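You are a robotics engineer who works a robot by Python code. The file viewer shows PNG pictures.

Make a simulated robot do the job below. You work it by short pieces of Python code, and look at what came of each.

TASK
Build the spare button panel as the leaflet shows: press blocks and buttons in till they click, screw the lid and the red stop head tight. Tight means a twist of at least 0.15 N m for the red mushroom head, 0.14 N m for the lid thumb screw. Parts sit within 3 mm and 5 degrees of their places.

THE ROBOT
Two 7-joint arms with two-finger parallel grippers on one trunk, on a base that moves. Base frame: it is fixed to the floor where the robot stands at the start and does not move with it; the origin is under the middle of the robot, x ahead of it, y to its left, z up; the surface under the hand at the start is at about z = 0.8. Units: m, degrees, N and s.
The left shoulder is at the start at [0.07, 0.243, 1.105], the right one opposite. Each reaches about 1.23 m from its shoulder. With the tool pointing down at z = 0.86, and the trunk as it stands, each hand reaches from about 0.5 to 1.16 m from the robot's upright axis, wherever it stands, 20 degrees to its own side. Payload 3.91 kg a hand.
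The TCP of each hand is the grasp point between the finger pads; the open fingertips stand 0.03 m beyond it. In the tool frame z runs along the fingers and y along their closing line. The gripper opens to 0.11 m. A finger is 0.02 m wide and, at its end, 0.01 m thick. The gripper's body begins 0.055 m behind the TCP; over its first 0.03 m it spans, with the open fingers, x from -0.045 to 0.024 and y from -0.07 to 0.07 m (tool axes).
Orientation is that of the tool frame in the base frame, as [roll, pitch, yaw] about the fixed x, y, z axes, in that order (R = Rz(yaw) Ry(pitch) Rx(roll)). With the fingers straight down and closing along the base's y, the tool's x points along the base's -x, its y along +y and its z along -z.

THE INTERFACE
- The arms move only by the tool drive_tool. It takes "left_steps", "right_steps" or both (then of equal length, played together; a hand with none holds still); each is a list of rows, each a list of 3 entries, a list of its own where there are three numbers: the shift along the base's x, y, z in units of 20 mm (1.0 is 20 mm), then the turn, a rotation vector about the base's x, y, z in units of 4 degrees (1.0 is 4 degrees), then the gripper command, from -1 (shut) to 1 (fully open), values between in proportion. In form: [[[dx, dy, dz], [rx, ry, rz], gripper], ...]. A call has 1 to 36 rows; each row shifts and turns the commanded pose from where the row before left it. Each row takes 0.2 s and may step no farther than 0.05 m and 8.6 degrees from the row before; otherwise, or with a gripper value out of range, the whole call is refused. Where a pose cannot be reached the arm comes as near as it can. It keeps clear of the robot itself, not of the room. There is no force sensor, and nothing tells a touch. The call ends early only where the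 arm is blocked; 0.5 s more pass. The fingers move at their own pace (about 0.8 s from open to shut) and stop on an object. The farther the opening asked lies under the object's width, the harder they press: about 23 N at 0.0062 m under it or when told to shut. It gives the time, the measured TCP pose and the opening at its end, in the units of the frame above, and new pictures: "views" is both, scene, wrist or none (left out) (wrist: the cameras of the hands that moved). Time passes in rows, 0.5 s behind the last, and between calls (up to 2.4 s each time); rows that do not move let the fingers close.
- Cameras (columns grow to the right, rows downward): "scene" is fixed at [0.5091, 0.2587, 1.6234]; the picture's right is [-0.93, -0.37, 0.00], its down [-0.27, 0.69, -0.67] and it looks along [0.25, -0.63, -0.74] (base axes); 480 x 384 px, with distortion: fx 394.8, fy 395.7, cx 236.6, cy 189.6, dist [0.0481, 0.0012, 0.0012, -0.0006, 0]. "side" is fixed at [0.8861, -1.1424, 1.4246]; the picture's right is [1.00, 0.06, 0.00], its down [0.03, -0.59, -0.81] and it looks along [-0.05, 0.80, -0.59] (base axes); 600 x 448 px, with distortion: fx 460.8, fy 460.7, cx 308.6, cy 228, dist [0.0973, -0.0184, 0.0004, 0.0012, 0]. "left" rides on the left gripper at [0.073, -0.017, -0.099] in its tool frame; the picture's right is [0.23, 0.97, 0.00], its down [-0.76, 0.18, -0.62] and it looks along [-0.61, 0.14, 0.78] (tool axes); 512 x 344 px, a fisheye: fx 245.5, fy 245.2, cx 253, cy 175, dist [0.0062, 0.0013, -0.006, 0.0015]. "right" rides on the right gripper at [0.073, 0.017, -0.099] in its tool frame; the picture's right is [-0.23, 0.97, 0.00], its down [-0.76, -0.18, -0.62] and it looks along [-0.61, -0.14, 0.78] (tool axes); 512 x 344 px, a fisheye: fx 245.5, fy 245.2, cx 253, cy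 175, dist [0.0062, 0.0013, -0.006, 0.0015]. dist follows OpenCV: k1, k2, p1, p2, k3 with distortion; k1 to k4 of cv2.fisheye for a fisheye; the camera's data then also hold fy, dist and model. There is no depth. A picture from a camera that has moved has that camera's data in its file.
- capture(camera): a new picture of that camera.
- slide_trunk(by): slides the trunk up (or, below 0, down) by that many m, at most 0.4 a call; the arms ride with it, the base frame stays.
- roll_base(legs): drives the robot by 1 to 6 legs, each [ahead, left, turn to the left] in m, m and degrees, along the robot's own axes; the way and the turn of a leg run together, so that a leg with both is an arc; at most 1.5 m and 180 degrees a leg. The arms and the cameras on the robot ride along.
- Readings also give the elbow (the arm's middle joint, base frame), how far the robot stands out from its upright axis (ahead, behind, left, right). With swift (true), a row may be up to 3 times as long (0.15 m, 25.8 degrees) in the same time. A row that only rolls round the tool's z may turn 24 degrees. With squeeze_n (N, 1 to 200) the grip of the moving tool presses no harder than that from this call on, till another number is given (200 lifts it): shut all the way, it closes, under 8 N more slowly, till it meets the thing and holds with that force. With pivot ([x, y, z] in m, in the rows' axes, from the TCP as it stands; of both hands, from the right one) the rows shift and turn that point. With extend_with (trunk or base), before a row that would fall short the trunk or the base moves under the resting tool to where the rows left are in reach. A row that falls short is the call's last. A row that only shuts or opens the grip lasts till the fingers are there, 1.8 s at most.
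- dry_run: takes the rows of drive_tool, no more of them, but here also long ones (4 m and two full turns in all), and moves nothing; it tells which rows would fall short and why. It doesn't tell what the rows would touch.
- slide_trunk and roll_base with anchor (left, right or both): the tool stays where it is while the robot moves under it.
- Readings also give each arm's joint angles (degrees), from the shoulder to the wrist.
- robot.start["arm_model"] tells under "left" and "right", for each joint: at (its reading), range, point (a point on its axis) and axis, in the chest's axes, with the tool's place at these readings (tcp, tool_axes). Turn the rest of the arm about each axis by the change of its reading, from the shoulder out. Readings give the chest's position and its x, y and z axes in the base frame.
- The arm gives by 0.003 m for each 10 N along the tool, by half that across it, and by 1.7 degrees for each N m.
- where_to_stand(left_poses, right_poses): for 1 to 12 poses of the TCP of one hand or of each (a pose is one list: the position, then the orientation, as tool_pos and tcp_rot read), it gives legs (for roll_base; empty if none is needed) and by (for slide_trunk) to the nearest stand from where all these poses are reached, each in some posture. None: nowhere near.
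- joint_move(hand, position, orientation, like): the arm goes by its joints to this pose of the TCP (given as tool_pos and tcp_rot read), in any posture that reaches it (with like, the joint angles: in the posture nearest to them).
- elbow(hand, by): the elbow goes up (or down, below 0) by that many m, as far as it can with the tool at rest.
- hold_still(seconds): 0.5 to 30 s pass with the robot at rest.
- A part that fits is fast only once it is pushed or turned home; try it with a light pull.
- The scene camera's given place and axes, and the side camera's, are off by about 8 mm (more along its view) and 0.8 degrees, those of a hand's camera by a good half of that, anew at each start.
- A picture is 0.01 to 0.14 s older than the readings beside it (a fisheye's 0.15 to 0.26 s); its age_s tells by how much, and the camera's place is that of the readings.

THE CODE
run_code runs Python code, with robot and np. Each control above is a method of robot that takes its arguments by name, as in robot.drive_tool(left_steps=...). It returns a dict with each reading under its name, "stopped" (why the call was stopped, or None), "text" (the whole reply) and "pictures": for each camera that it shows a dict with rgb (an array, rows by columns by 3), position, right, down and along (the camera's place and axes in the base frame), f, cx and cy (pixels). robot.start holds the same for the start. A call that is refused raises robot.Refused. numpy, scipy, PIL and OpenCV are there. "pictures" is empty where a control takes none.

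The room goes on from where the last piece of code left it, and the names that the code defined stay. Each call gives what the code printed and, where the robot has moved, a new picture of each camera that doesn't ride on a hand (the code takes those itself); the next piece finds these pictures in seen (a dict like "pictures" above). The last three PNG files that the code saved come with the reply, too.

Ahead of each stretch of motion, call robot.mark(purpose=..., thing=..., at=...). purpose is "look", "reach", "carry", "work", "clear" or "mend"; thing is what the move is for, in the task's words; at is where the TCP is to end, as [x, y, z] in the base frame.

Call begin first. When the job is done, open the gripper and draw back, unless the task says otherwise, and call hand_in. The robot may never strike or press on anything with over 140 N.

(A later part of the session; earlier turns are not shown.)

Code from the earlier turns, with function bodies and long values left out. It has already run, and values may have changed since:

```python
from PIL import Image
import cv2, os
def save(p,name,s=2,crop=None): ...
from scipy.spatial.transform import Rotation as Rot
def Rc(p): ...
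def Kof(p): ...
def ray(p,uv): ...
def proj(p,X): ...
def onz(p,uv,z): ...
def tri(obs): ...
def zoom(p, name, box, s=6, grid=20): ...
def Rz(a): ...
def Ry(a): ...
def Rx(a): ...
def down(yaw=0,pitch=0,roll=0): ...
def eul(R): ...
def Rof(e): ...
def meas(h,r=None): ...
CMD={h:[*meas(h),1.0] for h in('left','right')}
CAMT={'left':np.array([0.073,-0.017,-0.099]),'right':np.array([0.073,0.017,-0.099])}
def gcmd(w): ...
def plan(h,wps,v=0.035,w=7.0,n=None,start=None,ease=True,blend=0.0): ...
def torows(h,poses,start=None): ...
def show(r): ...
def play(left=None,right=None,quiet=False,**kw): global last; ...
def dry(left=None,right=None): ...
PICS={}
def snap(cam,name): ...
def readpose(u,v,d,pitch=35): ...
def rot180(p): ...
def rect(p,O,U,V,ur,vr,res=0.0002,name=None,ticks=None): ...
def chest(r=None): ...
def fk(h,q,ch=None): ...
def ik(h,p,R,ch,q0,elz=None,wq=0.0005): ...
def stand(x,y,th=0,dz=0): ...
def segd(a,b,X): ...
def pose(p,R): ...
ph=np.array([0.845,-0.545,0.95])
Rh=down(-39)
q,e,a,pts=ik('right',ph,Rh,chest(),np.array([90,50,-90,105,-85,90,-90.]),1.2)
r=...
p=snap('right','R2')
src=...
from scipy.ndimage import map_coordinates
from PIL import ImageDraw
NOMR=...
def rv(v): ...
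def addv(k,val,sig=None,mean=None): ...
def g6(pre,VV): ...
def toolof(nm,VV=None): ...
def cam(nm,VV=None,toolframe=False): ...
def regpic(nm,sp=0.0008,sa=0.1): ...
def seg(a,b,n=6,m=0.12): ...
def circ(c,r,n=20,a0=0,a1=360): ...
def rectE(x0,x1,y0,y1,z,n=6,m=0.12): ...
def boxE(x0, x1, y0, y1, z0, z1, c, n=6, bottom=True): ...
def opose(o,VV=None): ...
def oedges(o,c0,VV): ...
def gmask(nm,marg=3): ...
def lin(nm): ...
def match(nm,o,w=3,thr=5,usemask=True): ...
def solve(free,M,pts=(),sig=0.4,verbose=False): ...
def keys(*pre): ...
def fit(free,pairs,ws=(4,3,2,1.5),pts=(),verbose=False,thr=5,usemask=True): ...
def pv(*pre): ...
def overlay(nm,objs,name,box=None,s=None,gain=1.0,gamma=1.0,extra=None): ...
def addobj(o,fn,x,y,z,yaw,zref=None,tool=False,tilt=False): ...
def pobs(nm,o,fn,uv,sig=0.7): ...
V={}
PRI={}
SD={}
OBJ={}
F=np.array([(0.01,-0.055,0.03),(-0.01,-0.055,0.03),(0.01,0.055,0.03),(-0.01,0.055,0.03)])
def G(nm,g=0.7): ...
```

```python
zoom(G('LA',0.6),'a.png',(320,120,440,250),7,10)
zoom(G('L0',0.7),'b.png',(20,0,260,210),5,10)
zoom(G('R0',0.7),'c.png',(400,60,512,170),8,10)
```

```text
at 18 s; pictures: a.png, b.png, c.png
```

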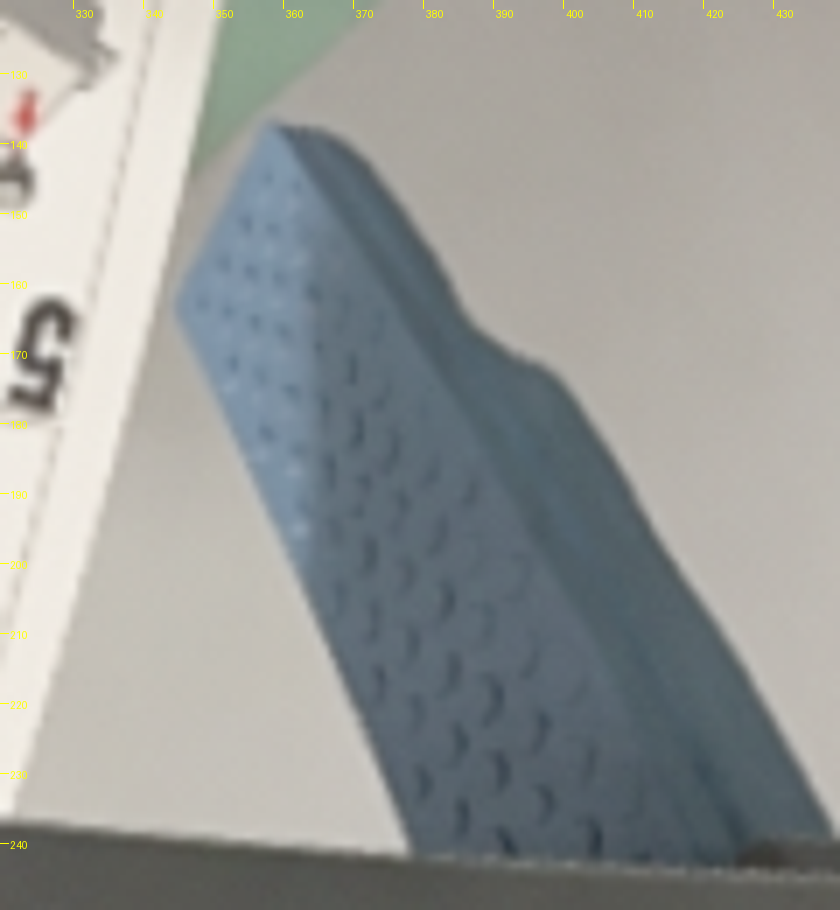

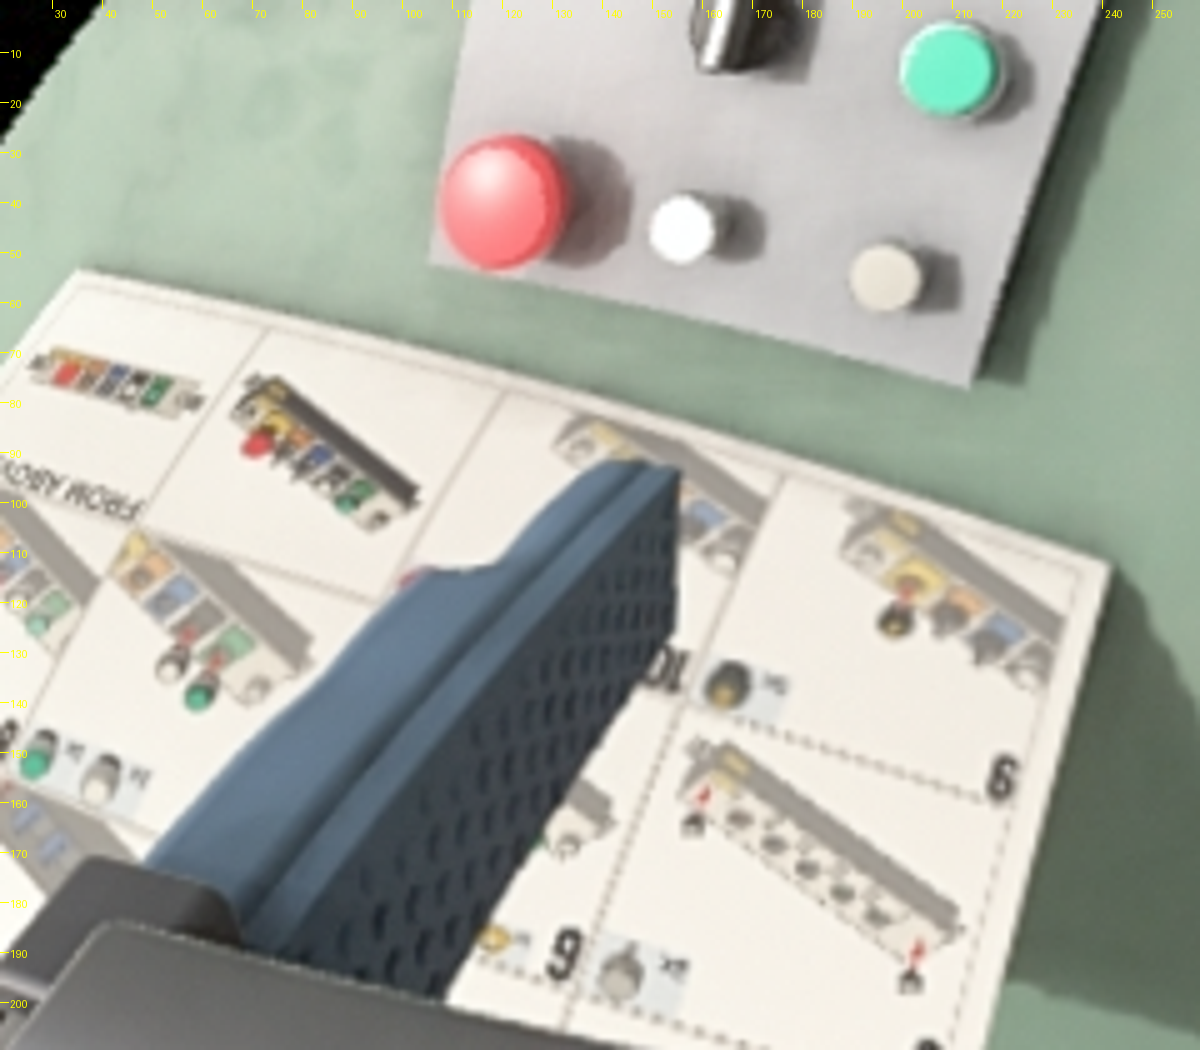

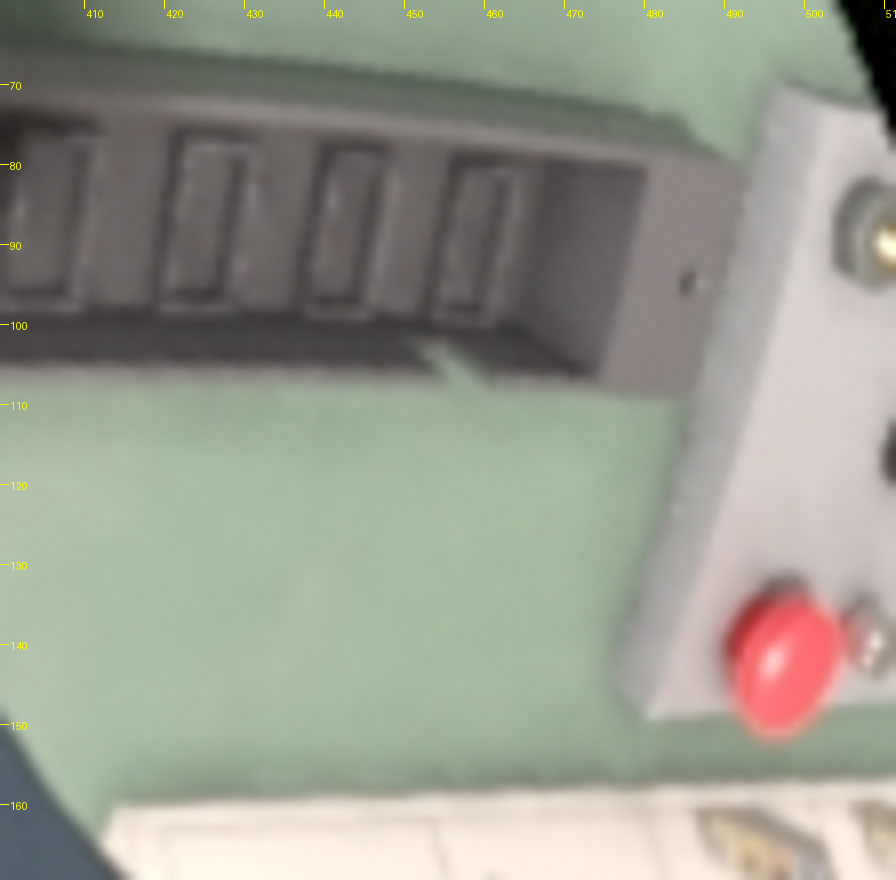

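```python
for h in('left','right'):
    for s in 'xyz': PRI['C_%s.%s'%(h,s)]=(0,0.006)
    for s in 'abc': PRI['C_%s.%s'%(h,s)]=(0,0.45)
for h in('scene','side'):
    for s in 'xyz': PRI['C_%s.%s'%(h,s)]=(0,0.01)
    for s in 'abc': PRI['C_%s.%s'%(h,s)]=(0,0.8)
PT={'tA':dict(R2=(297.7,49.7),R1=(466.7,89),R0=(355.8,168.3),sd0=(305,282.3),sc0=(222,179.5)),
'tB':dict(R2=(139.7,157),R1=(372.3,57),R0=(237.8,158),sd0=(251,373.5),sc0=(267,143.5)),
'tC':dict(R1=(335.7,177.3),R0=(232,238.8),sd0=(398,428.5),sc0=(216,115.3)),
'tD':dict(R2=(370,198.5),sd0=(426,317.3),sc0=(168.8,146.5)),
'HA':dict(L2=(113.7,7.7),sc0=(233.5,294),sd0=(243.5,182.3),R0=(502.3,72.8)),
'HB':dict(L2=(268.3,25.3),sc0=(190.3,367.3),sd0=(261,149.3)),
'HC':dict(L2=(235.3,159),L0=(213.3,77),sc0=(118.8,326),sd0=(324.5,154.8)),
'HD':dict(L0=(105.5,52),sc0=(168.3,261.7),sd0=(315,187.8),R0=(480.5,149.3)),
'GA':dict(sc0=(288,188),sd0=(199.5,269),R0=(355,68.5)),
'GB':dict(sc0=(238.8,268.5),sd0=(242,187.5),L2=(68.5,22.3)),
'GC':dict(sc0=(217.2,258.7),sd0=(266,189.8),L2=(69.3,68.6)),
'GD':dict(sc0=(268.3,181.2),sd0=(229.3,272.2),R0=(353.7,108.5)),
'hR':dict(sc0=(276.4,187.2),sd0=(216,265.8),R0=(362.4,89.6)),
'hL':dict(sc0=(230.5,258.7),sd0=(252.8,191.8),R0=(485.5,94.8),L2=(60.6,46.2)),
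'S1':dict(L0=(156,45.3),L2=(169.3,135),sc0=(154.8,293.4)),
'S2':dict(L0=(196.5,54.9),L2=(216.2,142.8),sc0=(137.6,316.6),sd0=(312,153.6)),
'Gr':dict(L0=(209,13.3),L2=(223.4,98),sc0=(161.2,330.2),sd0=(290.3,152.4)),
'LBR':dict(L0=(35,53),L2=(39,132.3),sc0=(198.7,211),sd0=(313.3,239.3),R0=(413.7,160)),
'LBL':dict(L0=(241.7,112.7),sc0=(82.5,342.5)),
'redT':dict(R2=(266,109),R1=(452.8,101.3),R0=(328.8,186.3),sd0=(307.4,295.2)),
'b1T':dict(R2=(231,142.7),R1=(432,101.3),R0=(302,189),sd0=(303.2,316.7)),
'g1T':dict(R2=(283,222),sd0=(378.7,348)),'g2T':dict(R2=(307.2,230.3),sd0=(403.3,346)),'b2T':dict(R2=(352.4,212),sd0=(413,316.5)),
}
PO=[]
def addpt(k,d,sig=0.6):
    X,_=tri([(cam(n),uv) for n,uv in d.items()]); addobj('pt_'+k,None,*X,0)
    return [pobs(n,'pt_'+k,lambda VV:np.zeros((1,3)),[uv],sig) for n,uv in d.items()]
for k,d in PT.items(): PO+=addpt(k,d)
addv('F.z',0.03,0.003);addv('F.w',0.01,0.001)
addobj('tool',None,0,0,0,0,tool=True)
ftip=lambda VV:np.array([(sx*VV['F.w'],sy*0.055,VV['F.z']) for sy in(-1,1) for sx in(1,-1)])
FO=[pobs('R2','tool',ftip,[(161.4,152.8),(173.4,176.5),(345.5,114.8),(346.8,144.5)],0.4),pobs('L2','tool',ftip,[(155.3,93.2),(154.6,125.5),(358,136.7),(344.6,163)],0.4)]
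CAMS=['C_left','C_right','C_scene','C_side']
def ptkeys(): return [k for k in V if k.startswith('pt_') and k[-1] in 'xyz']
def pickeys(): return [k for k in V if k.startswith('P_')]
for _ in range(2): solve(keys(*CAMS,'F')+ptkeys()+pickeys(),[],PO+FO)
pv(*CAMS,'F')
for nm in('L0','L2','R0','R1','R2'): pv('P_'+nm)
for k,d in PT.items():
    X=opose('pt_'+k)[0]; print(k,X,{n:tuple(np.round(proj(cam(n),X)[0]-uv,1).tolist()) for n,uv in d.items()})
for m in FO: print(proj(cam(m['nm'],toolframe=True),ftip(V))-m['uv'])
```

```text
C_left x=-15.93(0.58) y=1.54(0.60) z=12.33(1.68) a=0.20(0.21) b=-0.00(0.27) c=0.12(0.13)
C_right x=-0.77(0.54) y=0.85(0.48) z=5.66(1.72) a=0.20(0.15) b=0.17(0.23) c=0.22(0.11)
C_scene x=1.44(4.81) y=-1.00(3.38) z=13.75(4.80) a=-0.88(0.24) b=-0.32(0.33) c=-0.09(0.14)
C_side x=5.94(4.00) y=6.65(2.23) z=-5.02(4.37) a=-0.35(0.22) b=-0.45(0.32) c=-0.21(0.13)
F z=26.35(1.66) w=9.49(0.09)
P_L0 x=0.06(0.68) y=-0.38(0.66) z=0.06(0.75) a=-0.01(0.09) b=-0.01(0.10) c=-0.03(0.09)
P_L2 x=-0.66(0.64) y=0.44(0.64) z=-0.21(0.72) a=0.02(0.09) b=0.02(0.10) c=0.01(0.09)
P_R0 x=0.04(0.68) y=-0.16(0.65) z=0.03(0.72) a=0.01(0.09) b=-0.00(0.09) c=-0.03(0.09)
P_R1 x=-0.09(0.69) y=0.37(0.73) z=0.13(0.74) a=0.02(0.09) b=-0.00(0.09) c=0.00(0.09)
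P_R2 x=0.60(0.65) y=-0.30(0.65) z=-0.06(0.72) a=-0.01(0.10) b=-0.00(0.10) c=-0.03(0.09)
tA [ 0.8546 -0.4892  0.8083] {'R2': (0.1, 0.2), 'R1': (-0.1, 0.3), 'R0': (-0.1, -0.2), 'sd0': (-0.5, -0.1), 'sc0': (-0.0, 0.2)}
tB [ 0.7847 -0.6972  0.8073] {'R2': (-0.1, -0.1), 'R1': (0.7, -0.1), 'R0': (-0.3, -0.1), 'sd0': (0.4, 0.4), 'sc0': (0.1, -0.2)}
tC [ 1.0009 -0.7722  0.8082] {'R1': (-0.0, 0.3), 'R0': (-0.0, -0.2), 'sd0': (-0.3, 0.1), 'sc0': (-0.6, -0.0)}
tD [ 1.0727 -0.5635  0.808 ] {'R2': (-0.2, -0.0), 'sd0': (0.0, -0.1), 'sc0': (-0.2, 0.0)}
HA [ 0.6816 -0.1524  0.8224] {'L2': (0.0, 0.0), 'sc0': (-0.1, -0.1), 'sd0': (-0.1, -0.2), 'R0': (-0.2, -0.1)}
HB [0.7018 0.0257 0.8229] {'L2': (-0.1, -0.2), 'sc0': (-0.3, 0.0), 'sd0': (0.0, -0.0)}
HC [0.88   0.0053 0.8227] {'L2': (0.5, -0.1), 'L0': (-0.4, 0.0), 'sc0': (-0.0, -0.1), 'sd0': (-0.0, 0.1)}
HD [ 0.86   -0.1722  0.8241] {'L0': (0.0, -0.0), 'sc0': (-0.5, -0.1), 'sd0': (-0.6, 0.4), 'R0': (0.2, 0.2)}
GA [ 0.6575 -0.4982  0.8394] {'sc0': (0.1, 0.4), 'sd0': (-0.6, 0.1), 'R0': (0.1, 0.5)}
GB [ 0.6895 -0.2078  0.8412] {'sc0': (0.3, -0.0), 'sd0': (0.2, -0.1), 'L2': (0.1, 0.1)}
GC [ 0.7482 -0.2144  0.8415] {'sc0': (-0.0, -0.5), 'sd0': (0.5, -0.1), 'L2': (0.1, -0.4)}
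GD [ 0.7162 -0.5041  0.8403] {'sc0': (0.4, 0.0), 'sd0': (0.4, -0.1), 'R0': (-0.1, -0.1)}
hR [ 0.6882 -0.4896  0.8414] {'sc0': (0.2, -0.2), 'sd0': (0.2, 0.1), 'R0': (0.1, -0.1)}
hL [ 0.7178 -0.2247  0.8416] {'sc0': (0.2, 0.1), 'sd0': (0.2, -0.3), 'R0': (-0.2, -0.1), 'L2': (-0.0, 0.1)}
S1 [ 0.8406 -0.0807  0.8393] {'L0': (-0.1, -0.1), 'L2': (-0.0, -0.0), 'sc0': (-0.2, 0.1)}
S2 [ 0.8469 -0.0207  0.839 ] {'L0': (0.1, -0.1), 'L2': (-0.2, 0.1), 'sc0': (-0.0, 0.2), 'sd0': (0.1, -0.0)}
Gr [ 0.7874 -0.0144  0.837 ] {'L0': (-0.1, 0.0), 'L2': (0.1, -0.1), 'sc0': (-0.2, -0.2), 'sd0': (-0.1, 0.0)}
LBR [ 0.8659 -0.3559  0.8067] {'L0': (0.1, -0.2), 'L2': (-0.2, 0.3), 'sc0': (0.4, 0.2), 'sd0': (0.1, 0.8), 'R0': (0.8, 0.4)}
LBL [0.9332 0.0593 0.8131] {'L0': (0.0, 0.3), 'sc0': (0.4, 0.2)}
redT [ 0.8631 -0.5487  0.8336] {'R2': (0.1, 0.2), 'R1': (-0.1, -0.2), 'R0': (0.0, -0.2), 'sd0': (-0.1, -0.1)}
b1T [ 0.8589 -0.5983  0.8328] {'R2': (0.2, 0.0), 'R1': (-0.2, -0.3), 'R0': (-0.3, 0.0), 'sd0': (-0.0, -0.4)}
g1T [ 0.9814 -0.656   0.832 ] {'R2': (0.1, 0.0), 'sd0': (-0.1, 0.0)}
g2T [ 1.0208 -0.649   0.832 ] {'R2': (-0.2, -0.1), 'sd0': (0.2, -0.1)}
b2T [ 1.0443 -0.5859  0.8325] {'R2': (-0.2, -0.1), 'sd0': (0.2, -0.2)}
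[[-0.1895  0.1612]
 [ 0.1184  0.1092]
 [ 0.1893  0.3065]
 [-0.2014 -0.7787]]
[[ 0.2233 -0.0537]
 [-0.1142  0.2617]
 [ 0.0414 -0.294 ]
 [-0.1845  0.203 ]]
at 18 s; pictures: none, as the robot has not moved
```

```python
def ptX(k): return opose('pt_'+k)[0]
def ang(d): return float(np.degrees(np.arctan2(d[1],d[0])))
c2=cam('R2')
addv('Z.table',0.802);addv('Z.tray',0.808)
addv('tray.w',0.115);addv('tray.l',0.11)
c=np.mean([ptX(k) for k in('tA','tB','tC','tD')],0)
addobj('tray',lambda v,c0:rectE(-v['tray.w'],v['tray.w'],-v['tray.l'],v['tray.l'],0,16,0.04),c[0],c[1],None,ang(ptX('tD')-ptX('tA')),zref='Z.tray')
PL={'pY':([(273,141),(281,168)],[(316,130.5),(320.7,158)],(303.6,148)),'pG':([(243,159.5),(230.7,177)],[(276.5,176),(264,192.5)],(258.4,178.8)),
'pK':([(210,190),(232.7,190.3)],[(212.3,215.3),(233.3,216)],(222.3,207)),'pO':([(200,157.5),(198.3,178.3)],None,(173.5,163.5))}
addv('PLd.t',0.003,0.001);addv('PLd.r',0.0115);addv('PLd.x0',0.031);addv('PLd.x1',0.018);addv('PLd.w',0.016);addv('PLd.wy',0.02);addv('PLd.x1y',0.018)
def platefn(y=False):
    def f(v,c0):
        w=v['PLd.wy' if y else 'PLd.w'];return rectE(-v['PLd.x0'],v['PLd.x1y' if y else 'PLd.x1'],-w,w,v['PLd.t'],8)+[circ((0,0,v['PLd.t']),v['PLd.r'],16)]
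    return f
for k,(a,b,h) in PL.items():
    A=onz(c2,a,0.811);H=onz(c2,[h],0.811)[0];d=H-A.mean(0)
    print(k,H,ang(d),np.linalg.norm(d),np.linalg.norm(A[0]-A[1]),None if b is None else np.linalg.norm(onz(c2,b,0.811).mean(0)-H))
    addobj(k,platefn(k=='pY'),H[0],H[1],None,ang(d),zref='Z.tray')
addv('B.l',0.017);addv('B.w',0.0065);addv('B.h',0.023)
def blockfn(v,c0): return boxE(-v['B.l'],v['B.l'],-v['B.w'],v['B.w'],0,v['B.h'],c0,6)
for k,pk,yaw in(('bR','redT',-39),('bB1','b1T',-105),('bG1','g1T',-108),('bG2','g2T',-103),('bB2','b2T',-120)):
    X=ptX(pk);addobj(k,blockfn,X[0],X[1],None,yaw,zref='Z.tray')
print(onz(c2,[(256,94.5),(270,91.5),(276.5,120.7),(263,123.5)],0.831))
TR=['tray','pY','pG','pK','pO','bR','bB1','bG1','bG2','bB2']
overlay('R2',TR,'a.png',(130,40,380,250))
```

```text
pY [ 0.9329 -0.5653  0.811 ] 56.27004916965642 0.031099534243899964 0.03858611149419575 0.017436172502629542
pG [ 0.9206 -0.6316  0.811 ] 6.588416232946095 0.030297878209690852 0.03022599984398519 0.01730900181013023
pK [ 0.9129 -0.7005  0.811 ] -54.542099376416665 0.03089826929109894 0.02929103054256139 0.01766967956838319
pO [ 0.8254 -0.6758  0.811 ] -155.37714221641278 0.03190246228372643 0.03176609996657869 None
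[[ 0.8475 -0.5438  0.831 ]
 [ 0.8555 -0.5337  0.831 ]
 [ 0.8792 -0.5526  0.831 ]
 [ 0.871  -0.5629  0.831 ]]
at 18 s; pictures: a.png
```

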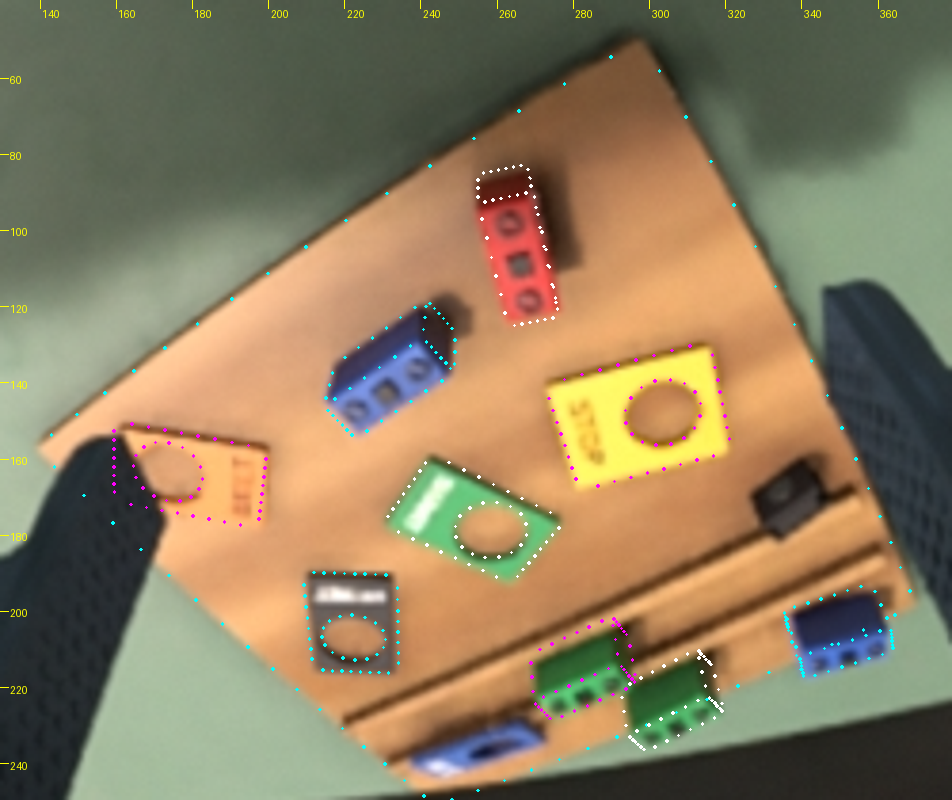

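```python
V['B.l']=0.015;V['B.w']=0.006;V['B.h']=0.022;V['PLd.w']=0.015;V['PLd.wy']=0.019;V['PLd.x1']=V['PLd.x1y']=0.017
cG=np.mean([ptX(k) for k in('GA','GB','GC','GD')],0);yawH=ang(ptX('hL')-ptX('hR'))-90
print(cG,yawH,np.linalg.norm(ptX('hL')-ptX('hR')))
for k,v in dict(w=0.0297,l=0.146,h=0.04,wi=0.0265,li=0.112,hy=0.133,hx=0.0).items(): addv('Hd.'+k,v)
def housefn(v,c0):
    E=boxE(-v['Hd.w'],v['Hd.w'],-v['Hd.l'],v['Hd.l'],-v['Hd.h'],0,c0,6,bottom=False)
    E+=[seg((s*v['Hd.w'],-0.14,0),(s*v['Hd.w'],0.14,0),14,0) for s in(1,-1)]
    E+=[seg((-v['Hd.wi'],s*v['Hd.li'],0),(v['Hd.wi'],s*v['Hd.li'],0),8) for s in(1,-1)]
    s=1 if c0[0]<0 else -1
    E+=[seg((s*v['Hd.wi'],-0.105,0),(s*v['Hd.wi'],0.06,0),12,0)]
    return E
addobj('H',housefn,cG[0],cG[1],0.841,yawH)
holes=lambda v:np.array([(v['Hd.hx'],-v['Hd.hy'],0),(v['Hd.hx'],v['Hd.hy'],0)])
HO=[pobs(n,'H',(lambda v,i=i:holes(v)[i:i+1]),[uv],0.3) for i,k in enumerate(('hR','hL')) for n,uv in PT[k].items()]
PO2=[m for m in PO if m['o'] not in('pt_hR','pt_hL')]
PAIRS=[(n,o) for n in('R2','sd0','sc0') for o in TR]+[(n,o) for n in('R0','R1') for o in('tray','pY','pG','pO','bR','bB1')]+[('R0','pK')]+[(n,'H') for n in('R0','L2','sc0','sd0')]
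PICS['R0']['excl']=[(486,60,512,150)]
fit(keys(*TR,'PLd','B','H','Hd'),PAIRS,ws=(3,2),pts=HO)
def allkeys(): return keys(*CAMS,'F','Z.tray',*TR,'PLd','B','H','Hd')+ptkeys()+pickeys()
fit(allkeys(),PAIRS,ws=(2,1.5,1.5),pts=PO2+FO+HO)
pv(*CAMS,'F','Z',*TR,'PLd','B','H','Hd','P_R2')
overlay('R2',TR,'a.png',(130,40,380,250));overlay('sd0',TR,'b.png');overlay('R0',['H'],'c.png',gamma=0.7)
```

```text
[ 0.7028 -0.3561  0.8406] -6.369762744322742 0.2665155429805969
C_left x=-16.48(0.50) y=0.80(0.50) z=11.98(1.61) a=-0.06(0.17) b=0.23(0.23) c=0.01(0.11)
C_right x=-0.54(0.27) y=1.92(0.27) z=5.61(1.60) a=0.56(0.07) b=0.03(0.09) c=0.34(0.09)
C_scene x=5.95(1.85) y=4.26(1.62) z=8.96(2.69) a=-1.25(0.10) b=-0.06(0.09) c=-0.16(0.09)
C_side x=8.72(1.48) y=8.19(1.11) z=-4.99(2.10) a=-0.45(0.08) b=-0.34(0.08) c=-0.09(0.08)
F z=26.02(1.59) w=9.49(0.09)
Z table=802.00(0.00) tray=809.22(1.59)
tray w=114.82(0.21) l=110.04(0.18) x=928.55(0.64) y=-631.55(0.53) c=-18.74(0.09)
pY x=933.17(0.63) y=-566.58(0.51) c=54.96(0.34)
pG x=921.50(0.63) y=-632.89(0.53) c=7.97(0.42)
pK x=913.85(0.65) y=-702.78(0.57) c=-54.74(0.45)
pO x=826.98(0.56) y=-676.15(0.51) c=-152.41(0.42)
bR x=863.96(0.56) y=-549.68(0.47) c=-37.41(0.40)
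bB1 x=859.31(0.56) y=-599.10(0.48) c=-105.96(0.39)
bG1 x=981.27(0.70) y=-657.12(0.58) c=-106.30(0.60)
bG2 x=1020.95(0.75) y=-650.24(0.61) c=-102.86(0.56)
bB2 x=1044.55(0.77) y=-587.68(0.61) c=-125.88(0.63)
PLd t=3.35(0.11) r=11.40(0.06) x0=30.83(0.11) x1=16.82(0.13) w=14.83(0.07) wy=19.09(0.10) x1y=17.61(0.17)
B l=15.49(0.05) w=6.74(0.04) h=21.47(0.12)
H x=702.99(0.57) y=-357.03(0.55) c=-6.29(0.09) z=839.68(1.58)
Hd w=29.68(0.09) l=146.62(0.29) h=45.53(10.00) wi=26.50(0.18) li=108.83(0.27) hy=133.27(0.34) hx=0.07(0.23)
P_R2 x=1.40(0.51) y=-0.52(0.48) z=-1.07(0.55) a=-0.11(0.08) b=-0.09(0.08) c=-0.14(0.07)
at 18 s; pictures: a.png, b.png, c.png
```

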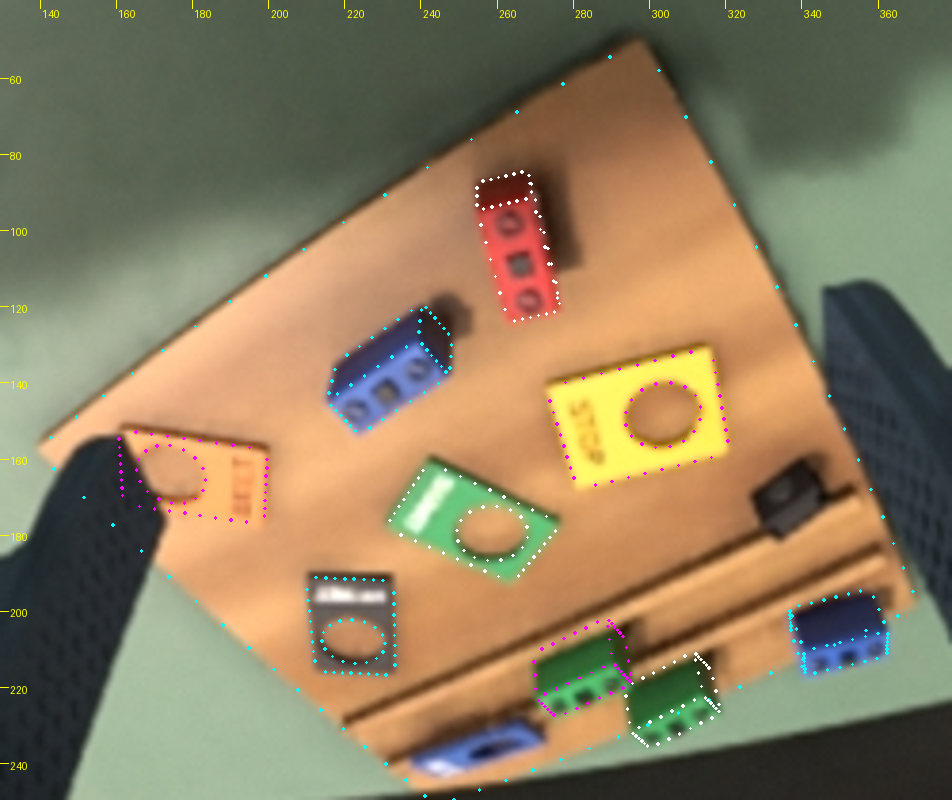

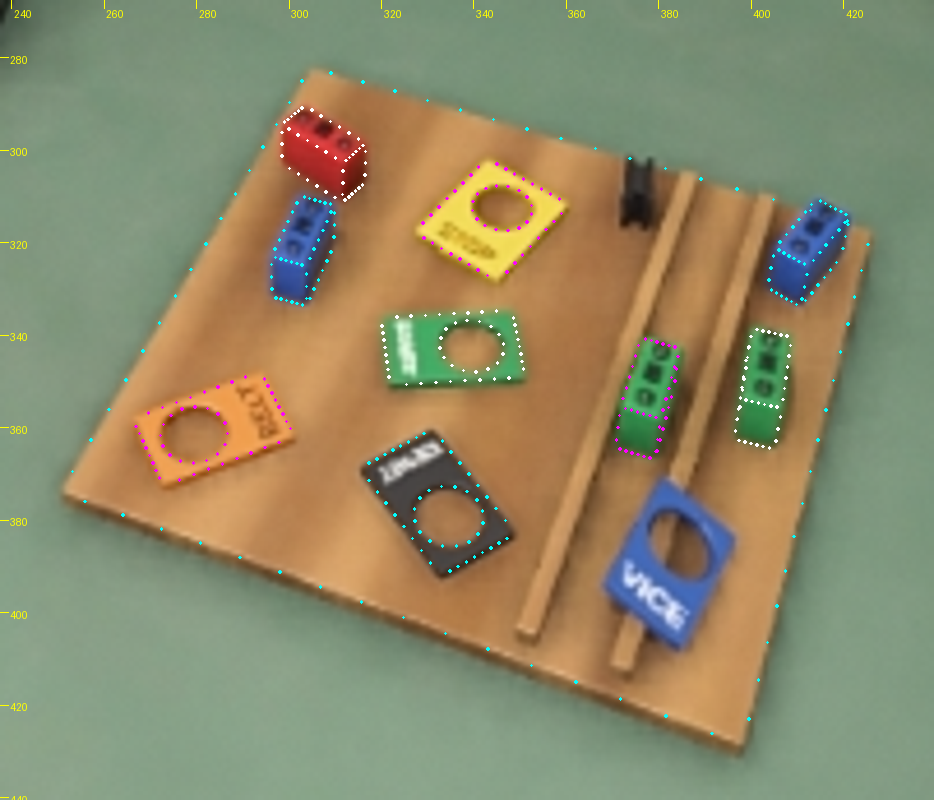

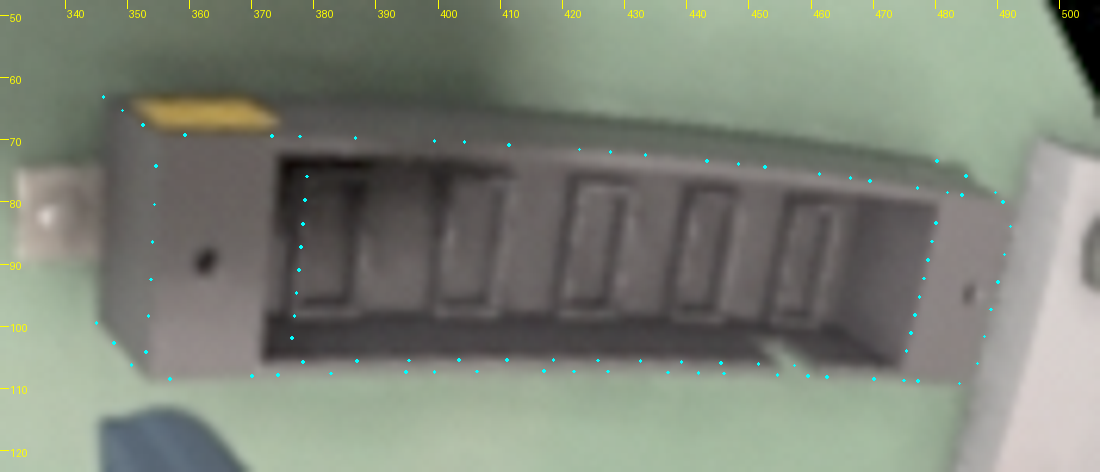

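```python
def shot(h,nm):
    p=snap(h,nm); regpic(nm); return p
def toolerr(nm):
    t,R=toolof(nm);c=PICS[nm]['cmd'];print(nm,'tool',t,'minus cmd mm',np.round((t-c[0])*1e3,1),'deg',np.round(Rot.from_matrix(R@c[1].T).as_rotvec(degrees=True),2),'| reading-cam',np.round((PICS[nm]['tp']-t)*1e3,1))
t,R=opose('bR'); pg=np.array([t[0],t[1],0.8445]);Rg=down(V['bR.c'])
robot.mark(purpose='reach',thing='red contact block',at=list(pg))
play(right=plan('right',[(pg+[0,0,0.035],Rg,gcmd(0.028)),(pg,None,None)],v=0.022,blend=0.5))
shot('right','R3');toolerr('R3')
overlay('R3',TR,'a.png',(60,0,460,260))
```

```text
t 20.0 stopped None
  left [0.7447 0.0187 1.0116] [-179.7, 0.1, 173.5] gap 0.1098 err mm [2.2 0.6 0. ] deg [0. 0. 0.] q [97.0, 61.3, -85.1, 126.6, -81.0, 96.3, -120.2]
  right [ 0.8631 -0.5494  0.8448] [-180.0, -0.3, 142.3] gap 0.0285 err mm [-0.9  0.3  0.3] deg [ 0.2  0.2 -0.3] q [99.1, 56.5, -108.4, 110.3, -89.1, 77.9, -89.8]
R3 tool [ 0.8633 -0.5505  0.845 ] minus cmd mm [-0.6 -0.8  0.5] deg [ 0.1   0.17 -0.35] | reading-cam [-0.2  1.1 -0.2]
at 20 s; pictures: scene, side, a.png
```

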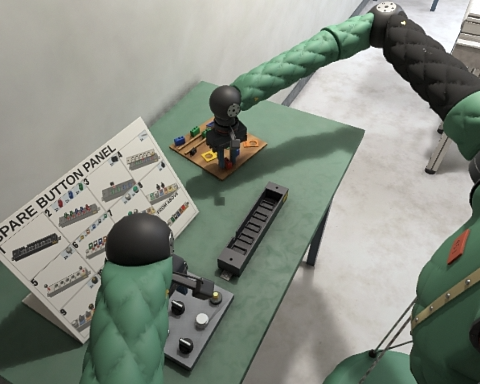

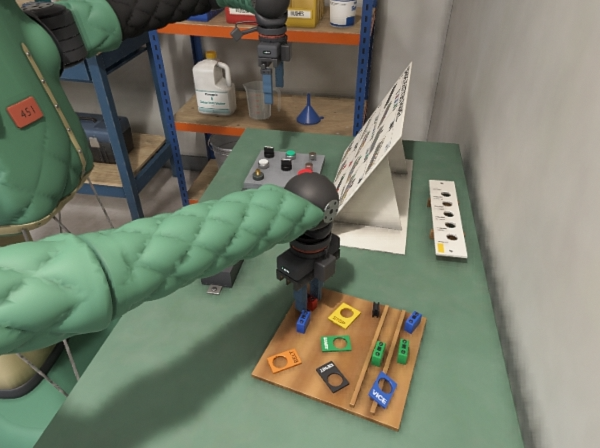

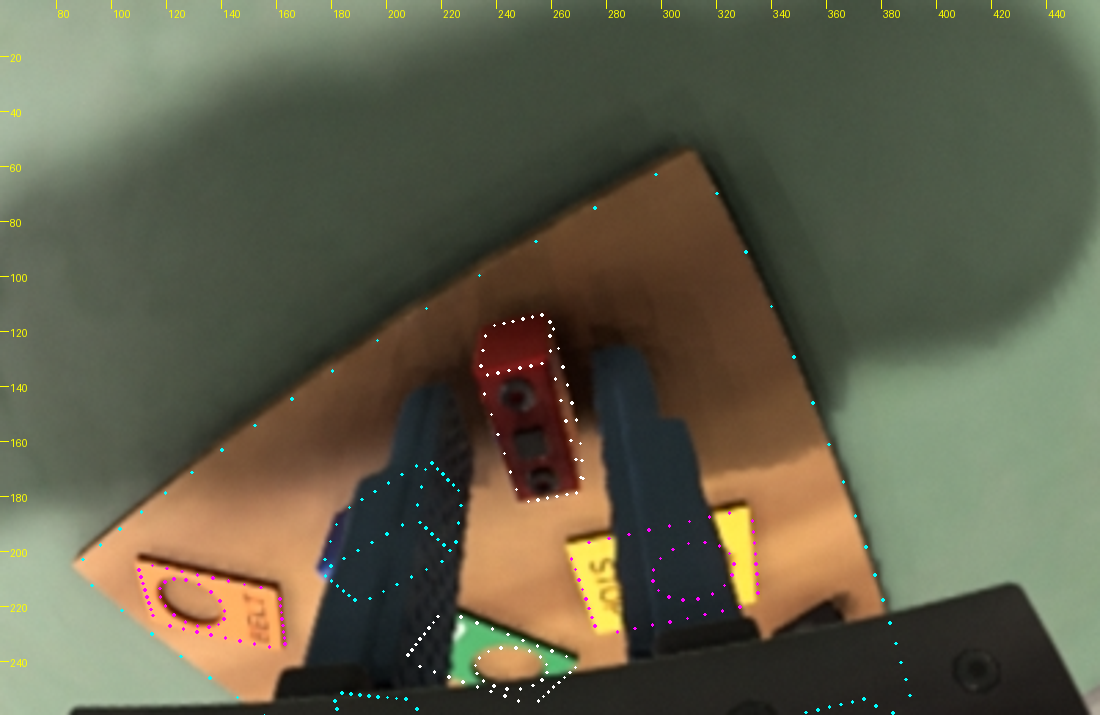

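```python
def toH(X): t,R=opose('H'); return (np.asarray(X)-t)@R
def fromH(x): t,R=opose('H'); return t+np.asarray(x,float)@R.T
print(toH(onz(cam('R0'),[(381,86),(404.5,86),(424.5,87),(442,88),(458,89)],0.811)))
def grip(h,g,n=1,**kw):
    p,R,_=CMD[h]; return play(**{h:[(p,R,g)]*n},**kw)
grip('right',-1)
shot('right','R4');toolerr('R4')
pk=toH(onz(cam('R0'),[(381,86)],0.811))[0]
hv=fromH([0,pk[1],0]);hv[2]=0.925
robot.mark(purpose='carry',thing='red contact block',at=[hv[0],hv[1],0.845])
p0=CMD['right'][0]
play(right=plan('right',[(np.r_[p0[:2],0.92],None,None),(hv,down(V['H.c']),None)],v=0.035,blend=1.0))
shot('right','R5');toolerr('R5')
zoom(G('R4',0.7),'a.png',(190,90,330,220),7,10)
overlay('R5',['H'],'b.png',(130,0,512,260),gamma=0.6)
```

```text
[[ 0.0051 -0.089  -0.0287]
 [ 0.0045 -0.0444 -0.0287]
 [ 0.005  -0.0022 -0.0287]
 [ 0.005   0.039  -0.0287]
 [ 0.0046  0.081  -0.0287]]
t 20.5 stopped None
  left [0.7449 0.0187 1.0118] [-179.7, 0.1, 173.5] gap 0.1098 err mm [2.4 0.6 0.2] deg [0. 0. 0.] q [97.1, 61.3, -85.1, 126.6, -81.0, 96.3, -120.2]
  right [ 0.8629 -0.549   0.8453] [-180.0, -0.3, 142.8] gap 0.0133 err mm [-1.1  0.7  0.8] deg [0.2 0.2 0.2] q [99.1, 56.5, -108.3, 110.3, -89.1, 78.0, -90.3]
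R4 tool [ 0.8636 -0.5495  0.8453] minus cmd mm [-0.3  0.2  0.8] deg [0.03 0.31 0.13] | reading-cam [-0.7  0.5 -0. ]
t 22.9 stopped None
  left [0.745  0.0189 1.0117] [-179.7, 0.1, 173.5] gap 0.1098 err mm [2.5 0.8 0.1] deg [0. 0. 0.] q [97.0, 61.3, -85.1, 126.5, -81.0, 96.3, -120.3]
  right [ 0.6917 -0.4447  0.9255] [-180.0, -0.3, 173.8] gap 0.0132 err mm [-1.5  0.8  0.5] deg [0.  0.3 0.1] q [104.4, 56.8, -103.9, 133.6, -85.6, 83.3, -98.5]
R5 tool [ 0.6904 -0.4447  0.9257] minus cmd mm [-2.9  0.8  0.7] deg [0.02 0.21 0.04] | reading-cam [ 1.3  0.  -0.2]
at 23 s; pictures: scene, side, a.png, b.png
```

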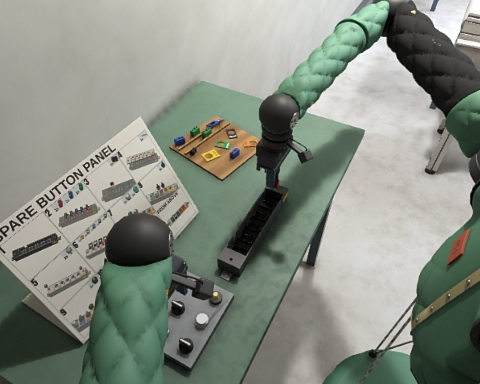

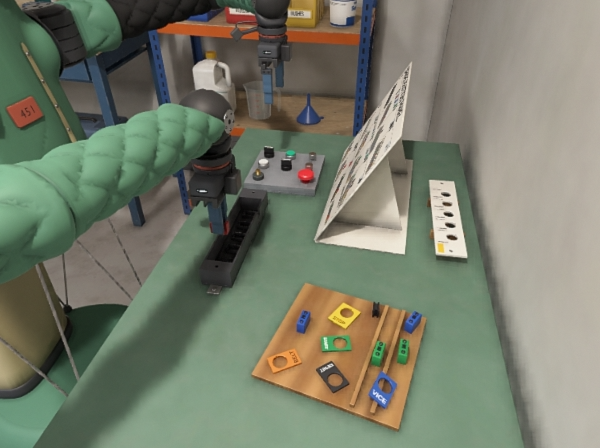

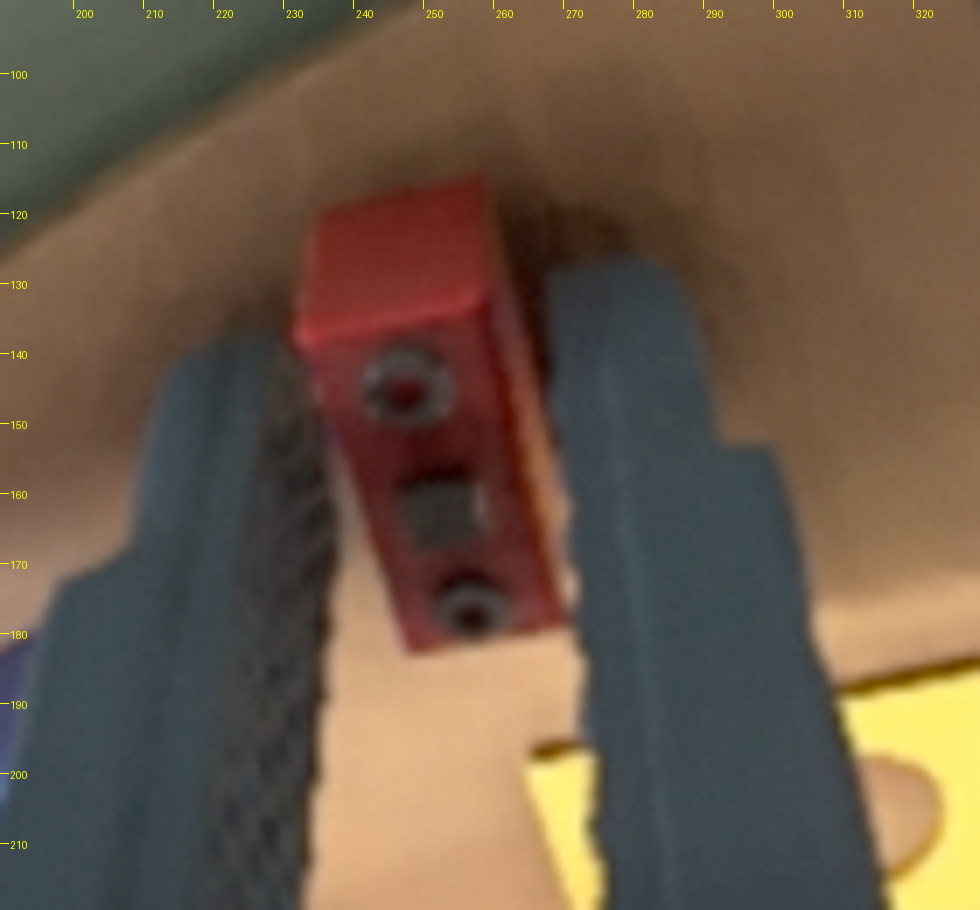

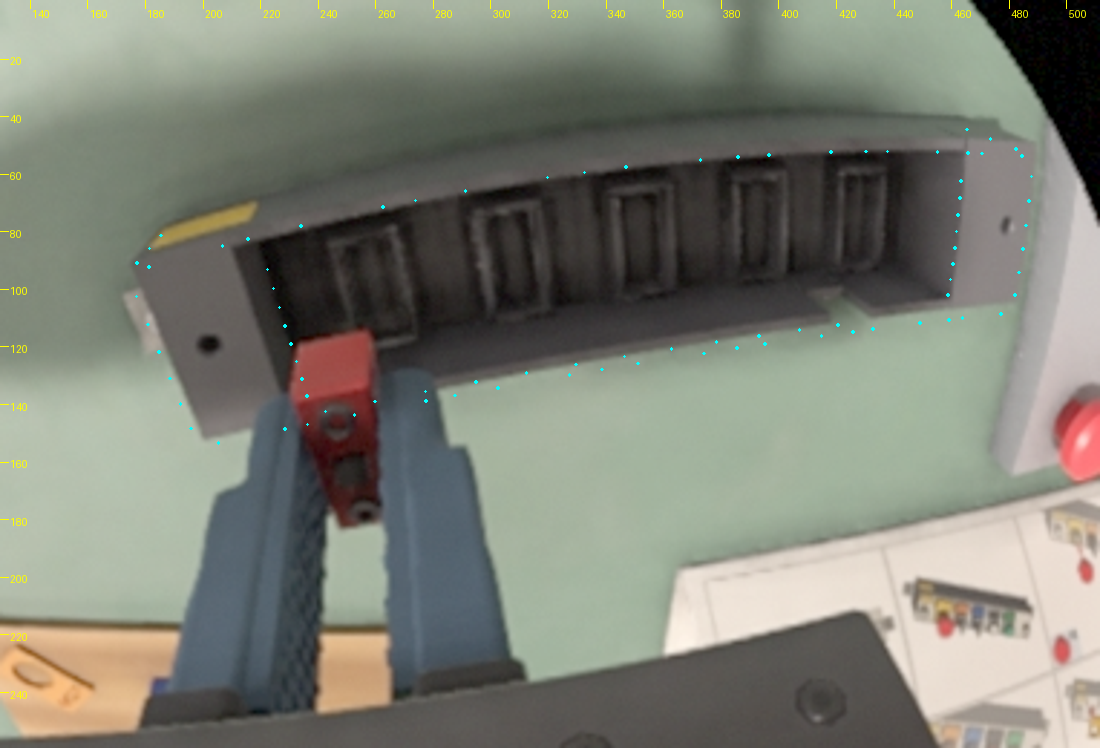

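```python
shot('right','R6');toolerr('R6');print(PICS['R6']['age_s'],PICS['R5']['age_s'],PICS['R6']['position']-PICS['R5']['position'])
a=cv2.cvtColor(PICS['R5']['rgb'].astype(np.uint8),cv2.COLOR_RGB2GRAY).astype(np.float32)[30:140,290:480];b=cv2.cvtColor(PICS['R6']['rgb'].astype(np.uint8),cv2.COLOR_RGB2GRAY).astype(np.float32)[30:140,290:480]
W=np.eye(2,3,dtype=np.float32);print(cv2.findTransformECC(a,b,W,cv2.MOTION_TRANSLATION))
zoom(np.clip(255*(PICS['R6']['rgb']/255.*2.0)**0.8,0,255),'a.png',(170,50,340,190),8,10)
zoom(np.clip(255*(PICS['R6']['rgb']/255.*2.0)**0.8,0,255),'b.png',(320,35,500,135),8,10)
```

```text
R6 tool [ 0.6904 -0.4447  0.9257] minus cmd mm [-2.9  0.8  0.7] deg [0.02 0.21 0.04] | reading-cam [ 1.3  0.  -0.2]
0.214 0.214 [0. 0. 0.]
(0.9999600932170118, array([[ 1.    ,  0.    ,  0.0144],
       [ 0.    ,  1.    , -0.0054]], dtype=float32))
at 23 s; pictures: a.png, b.png
```

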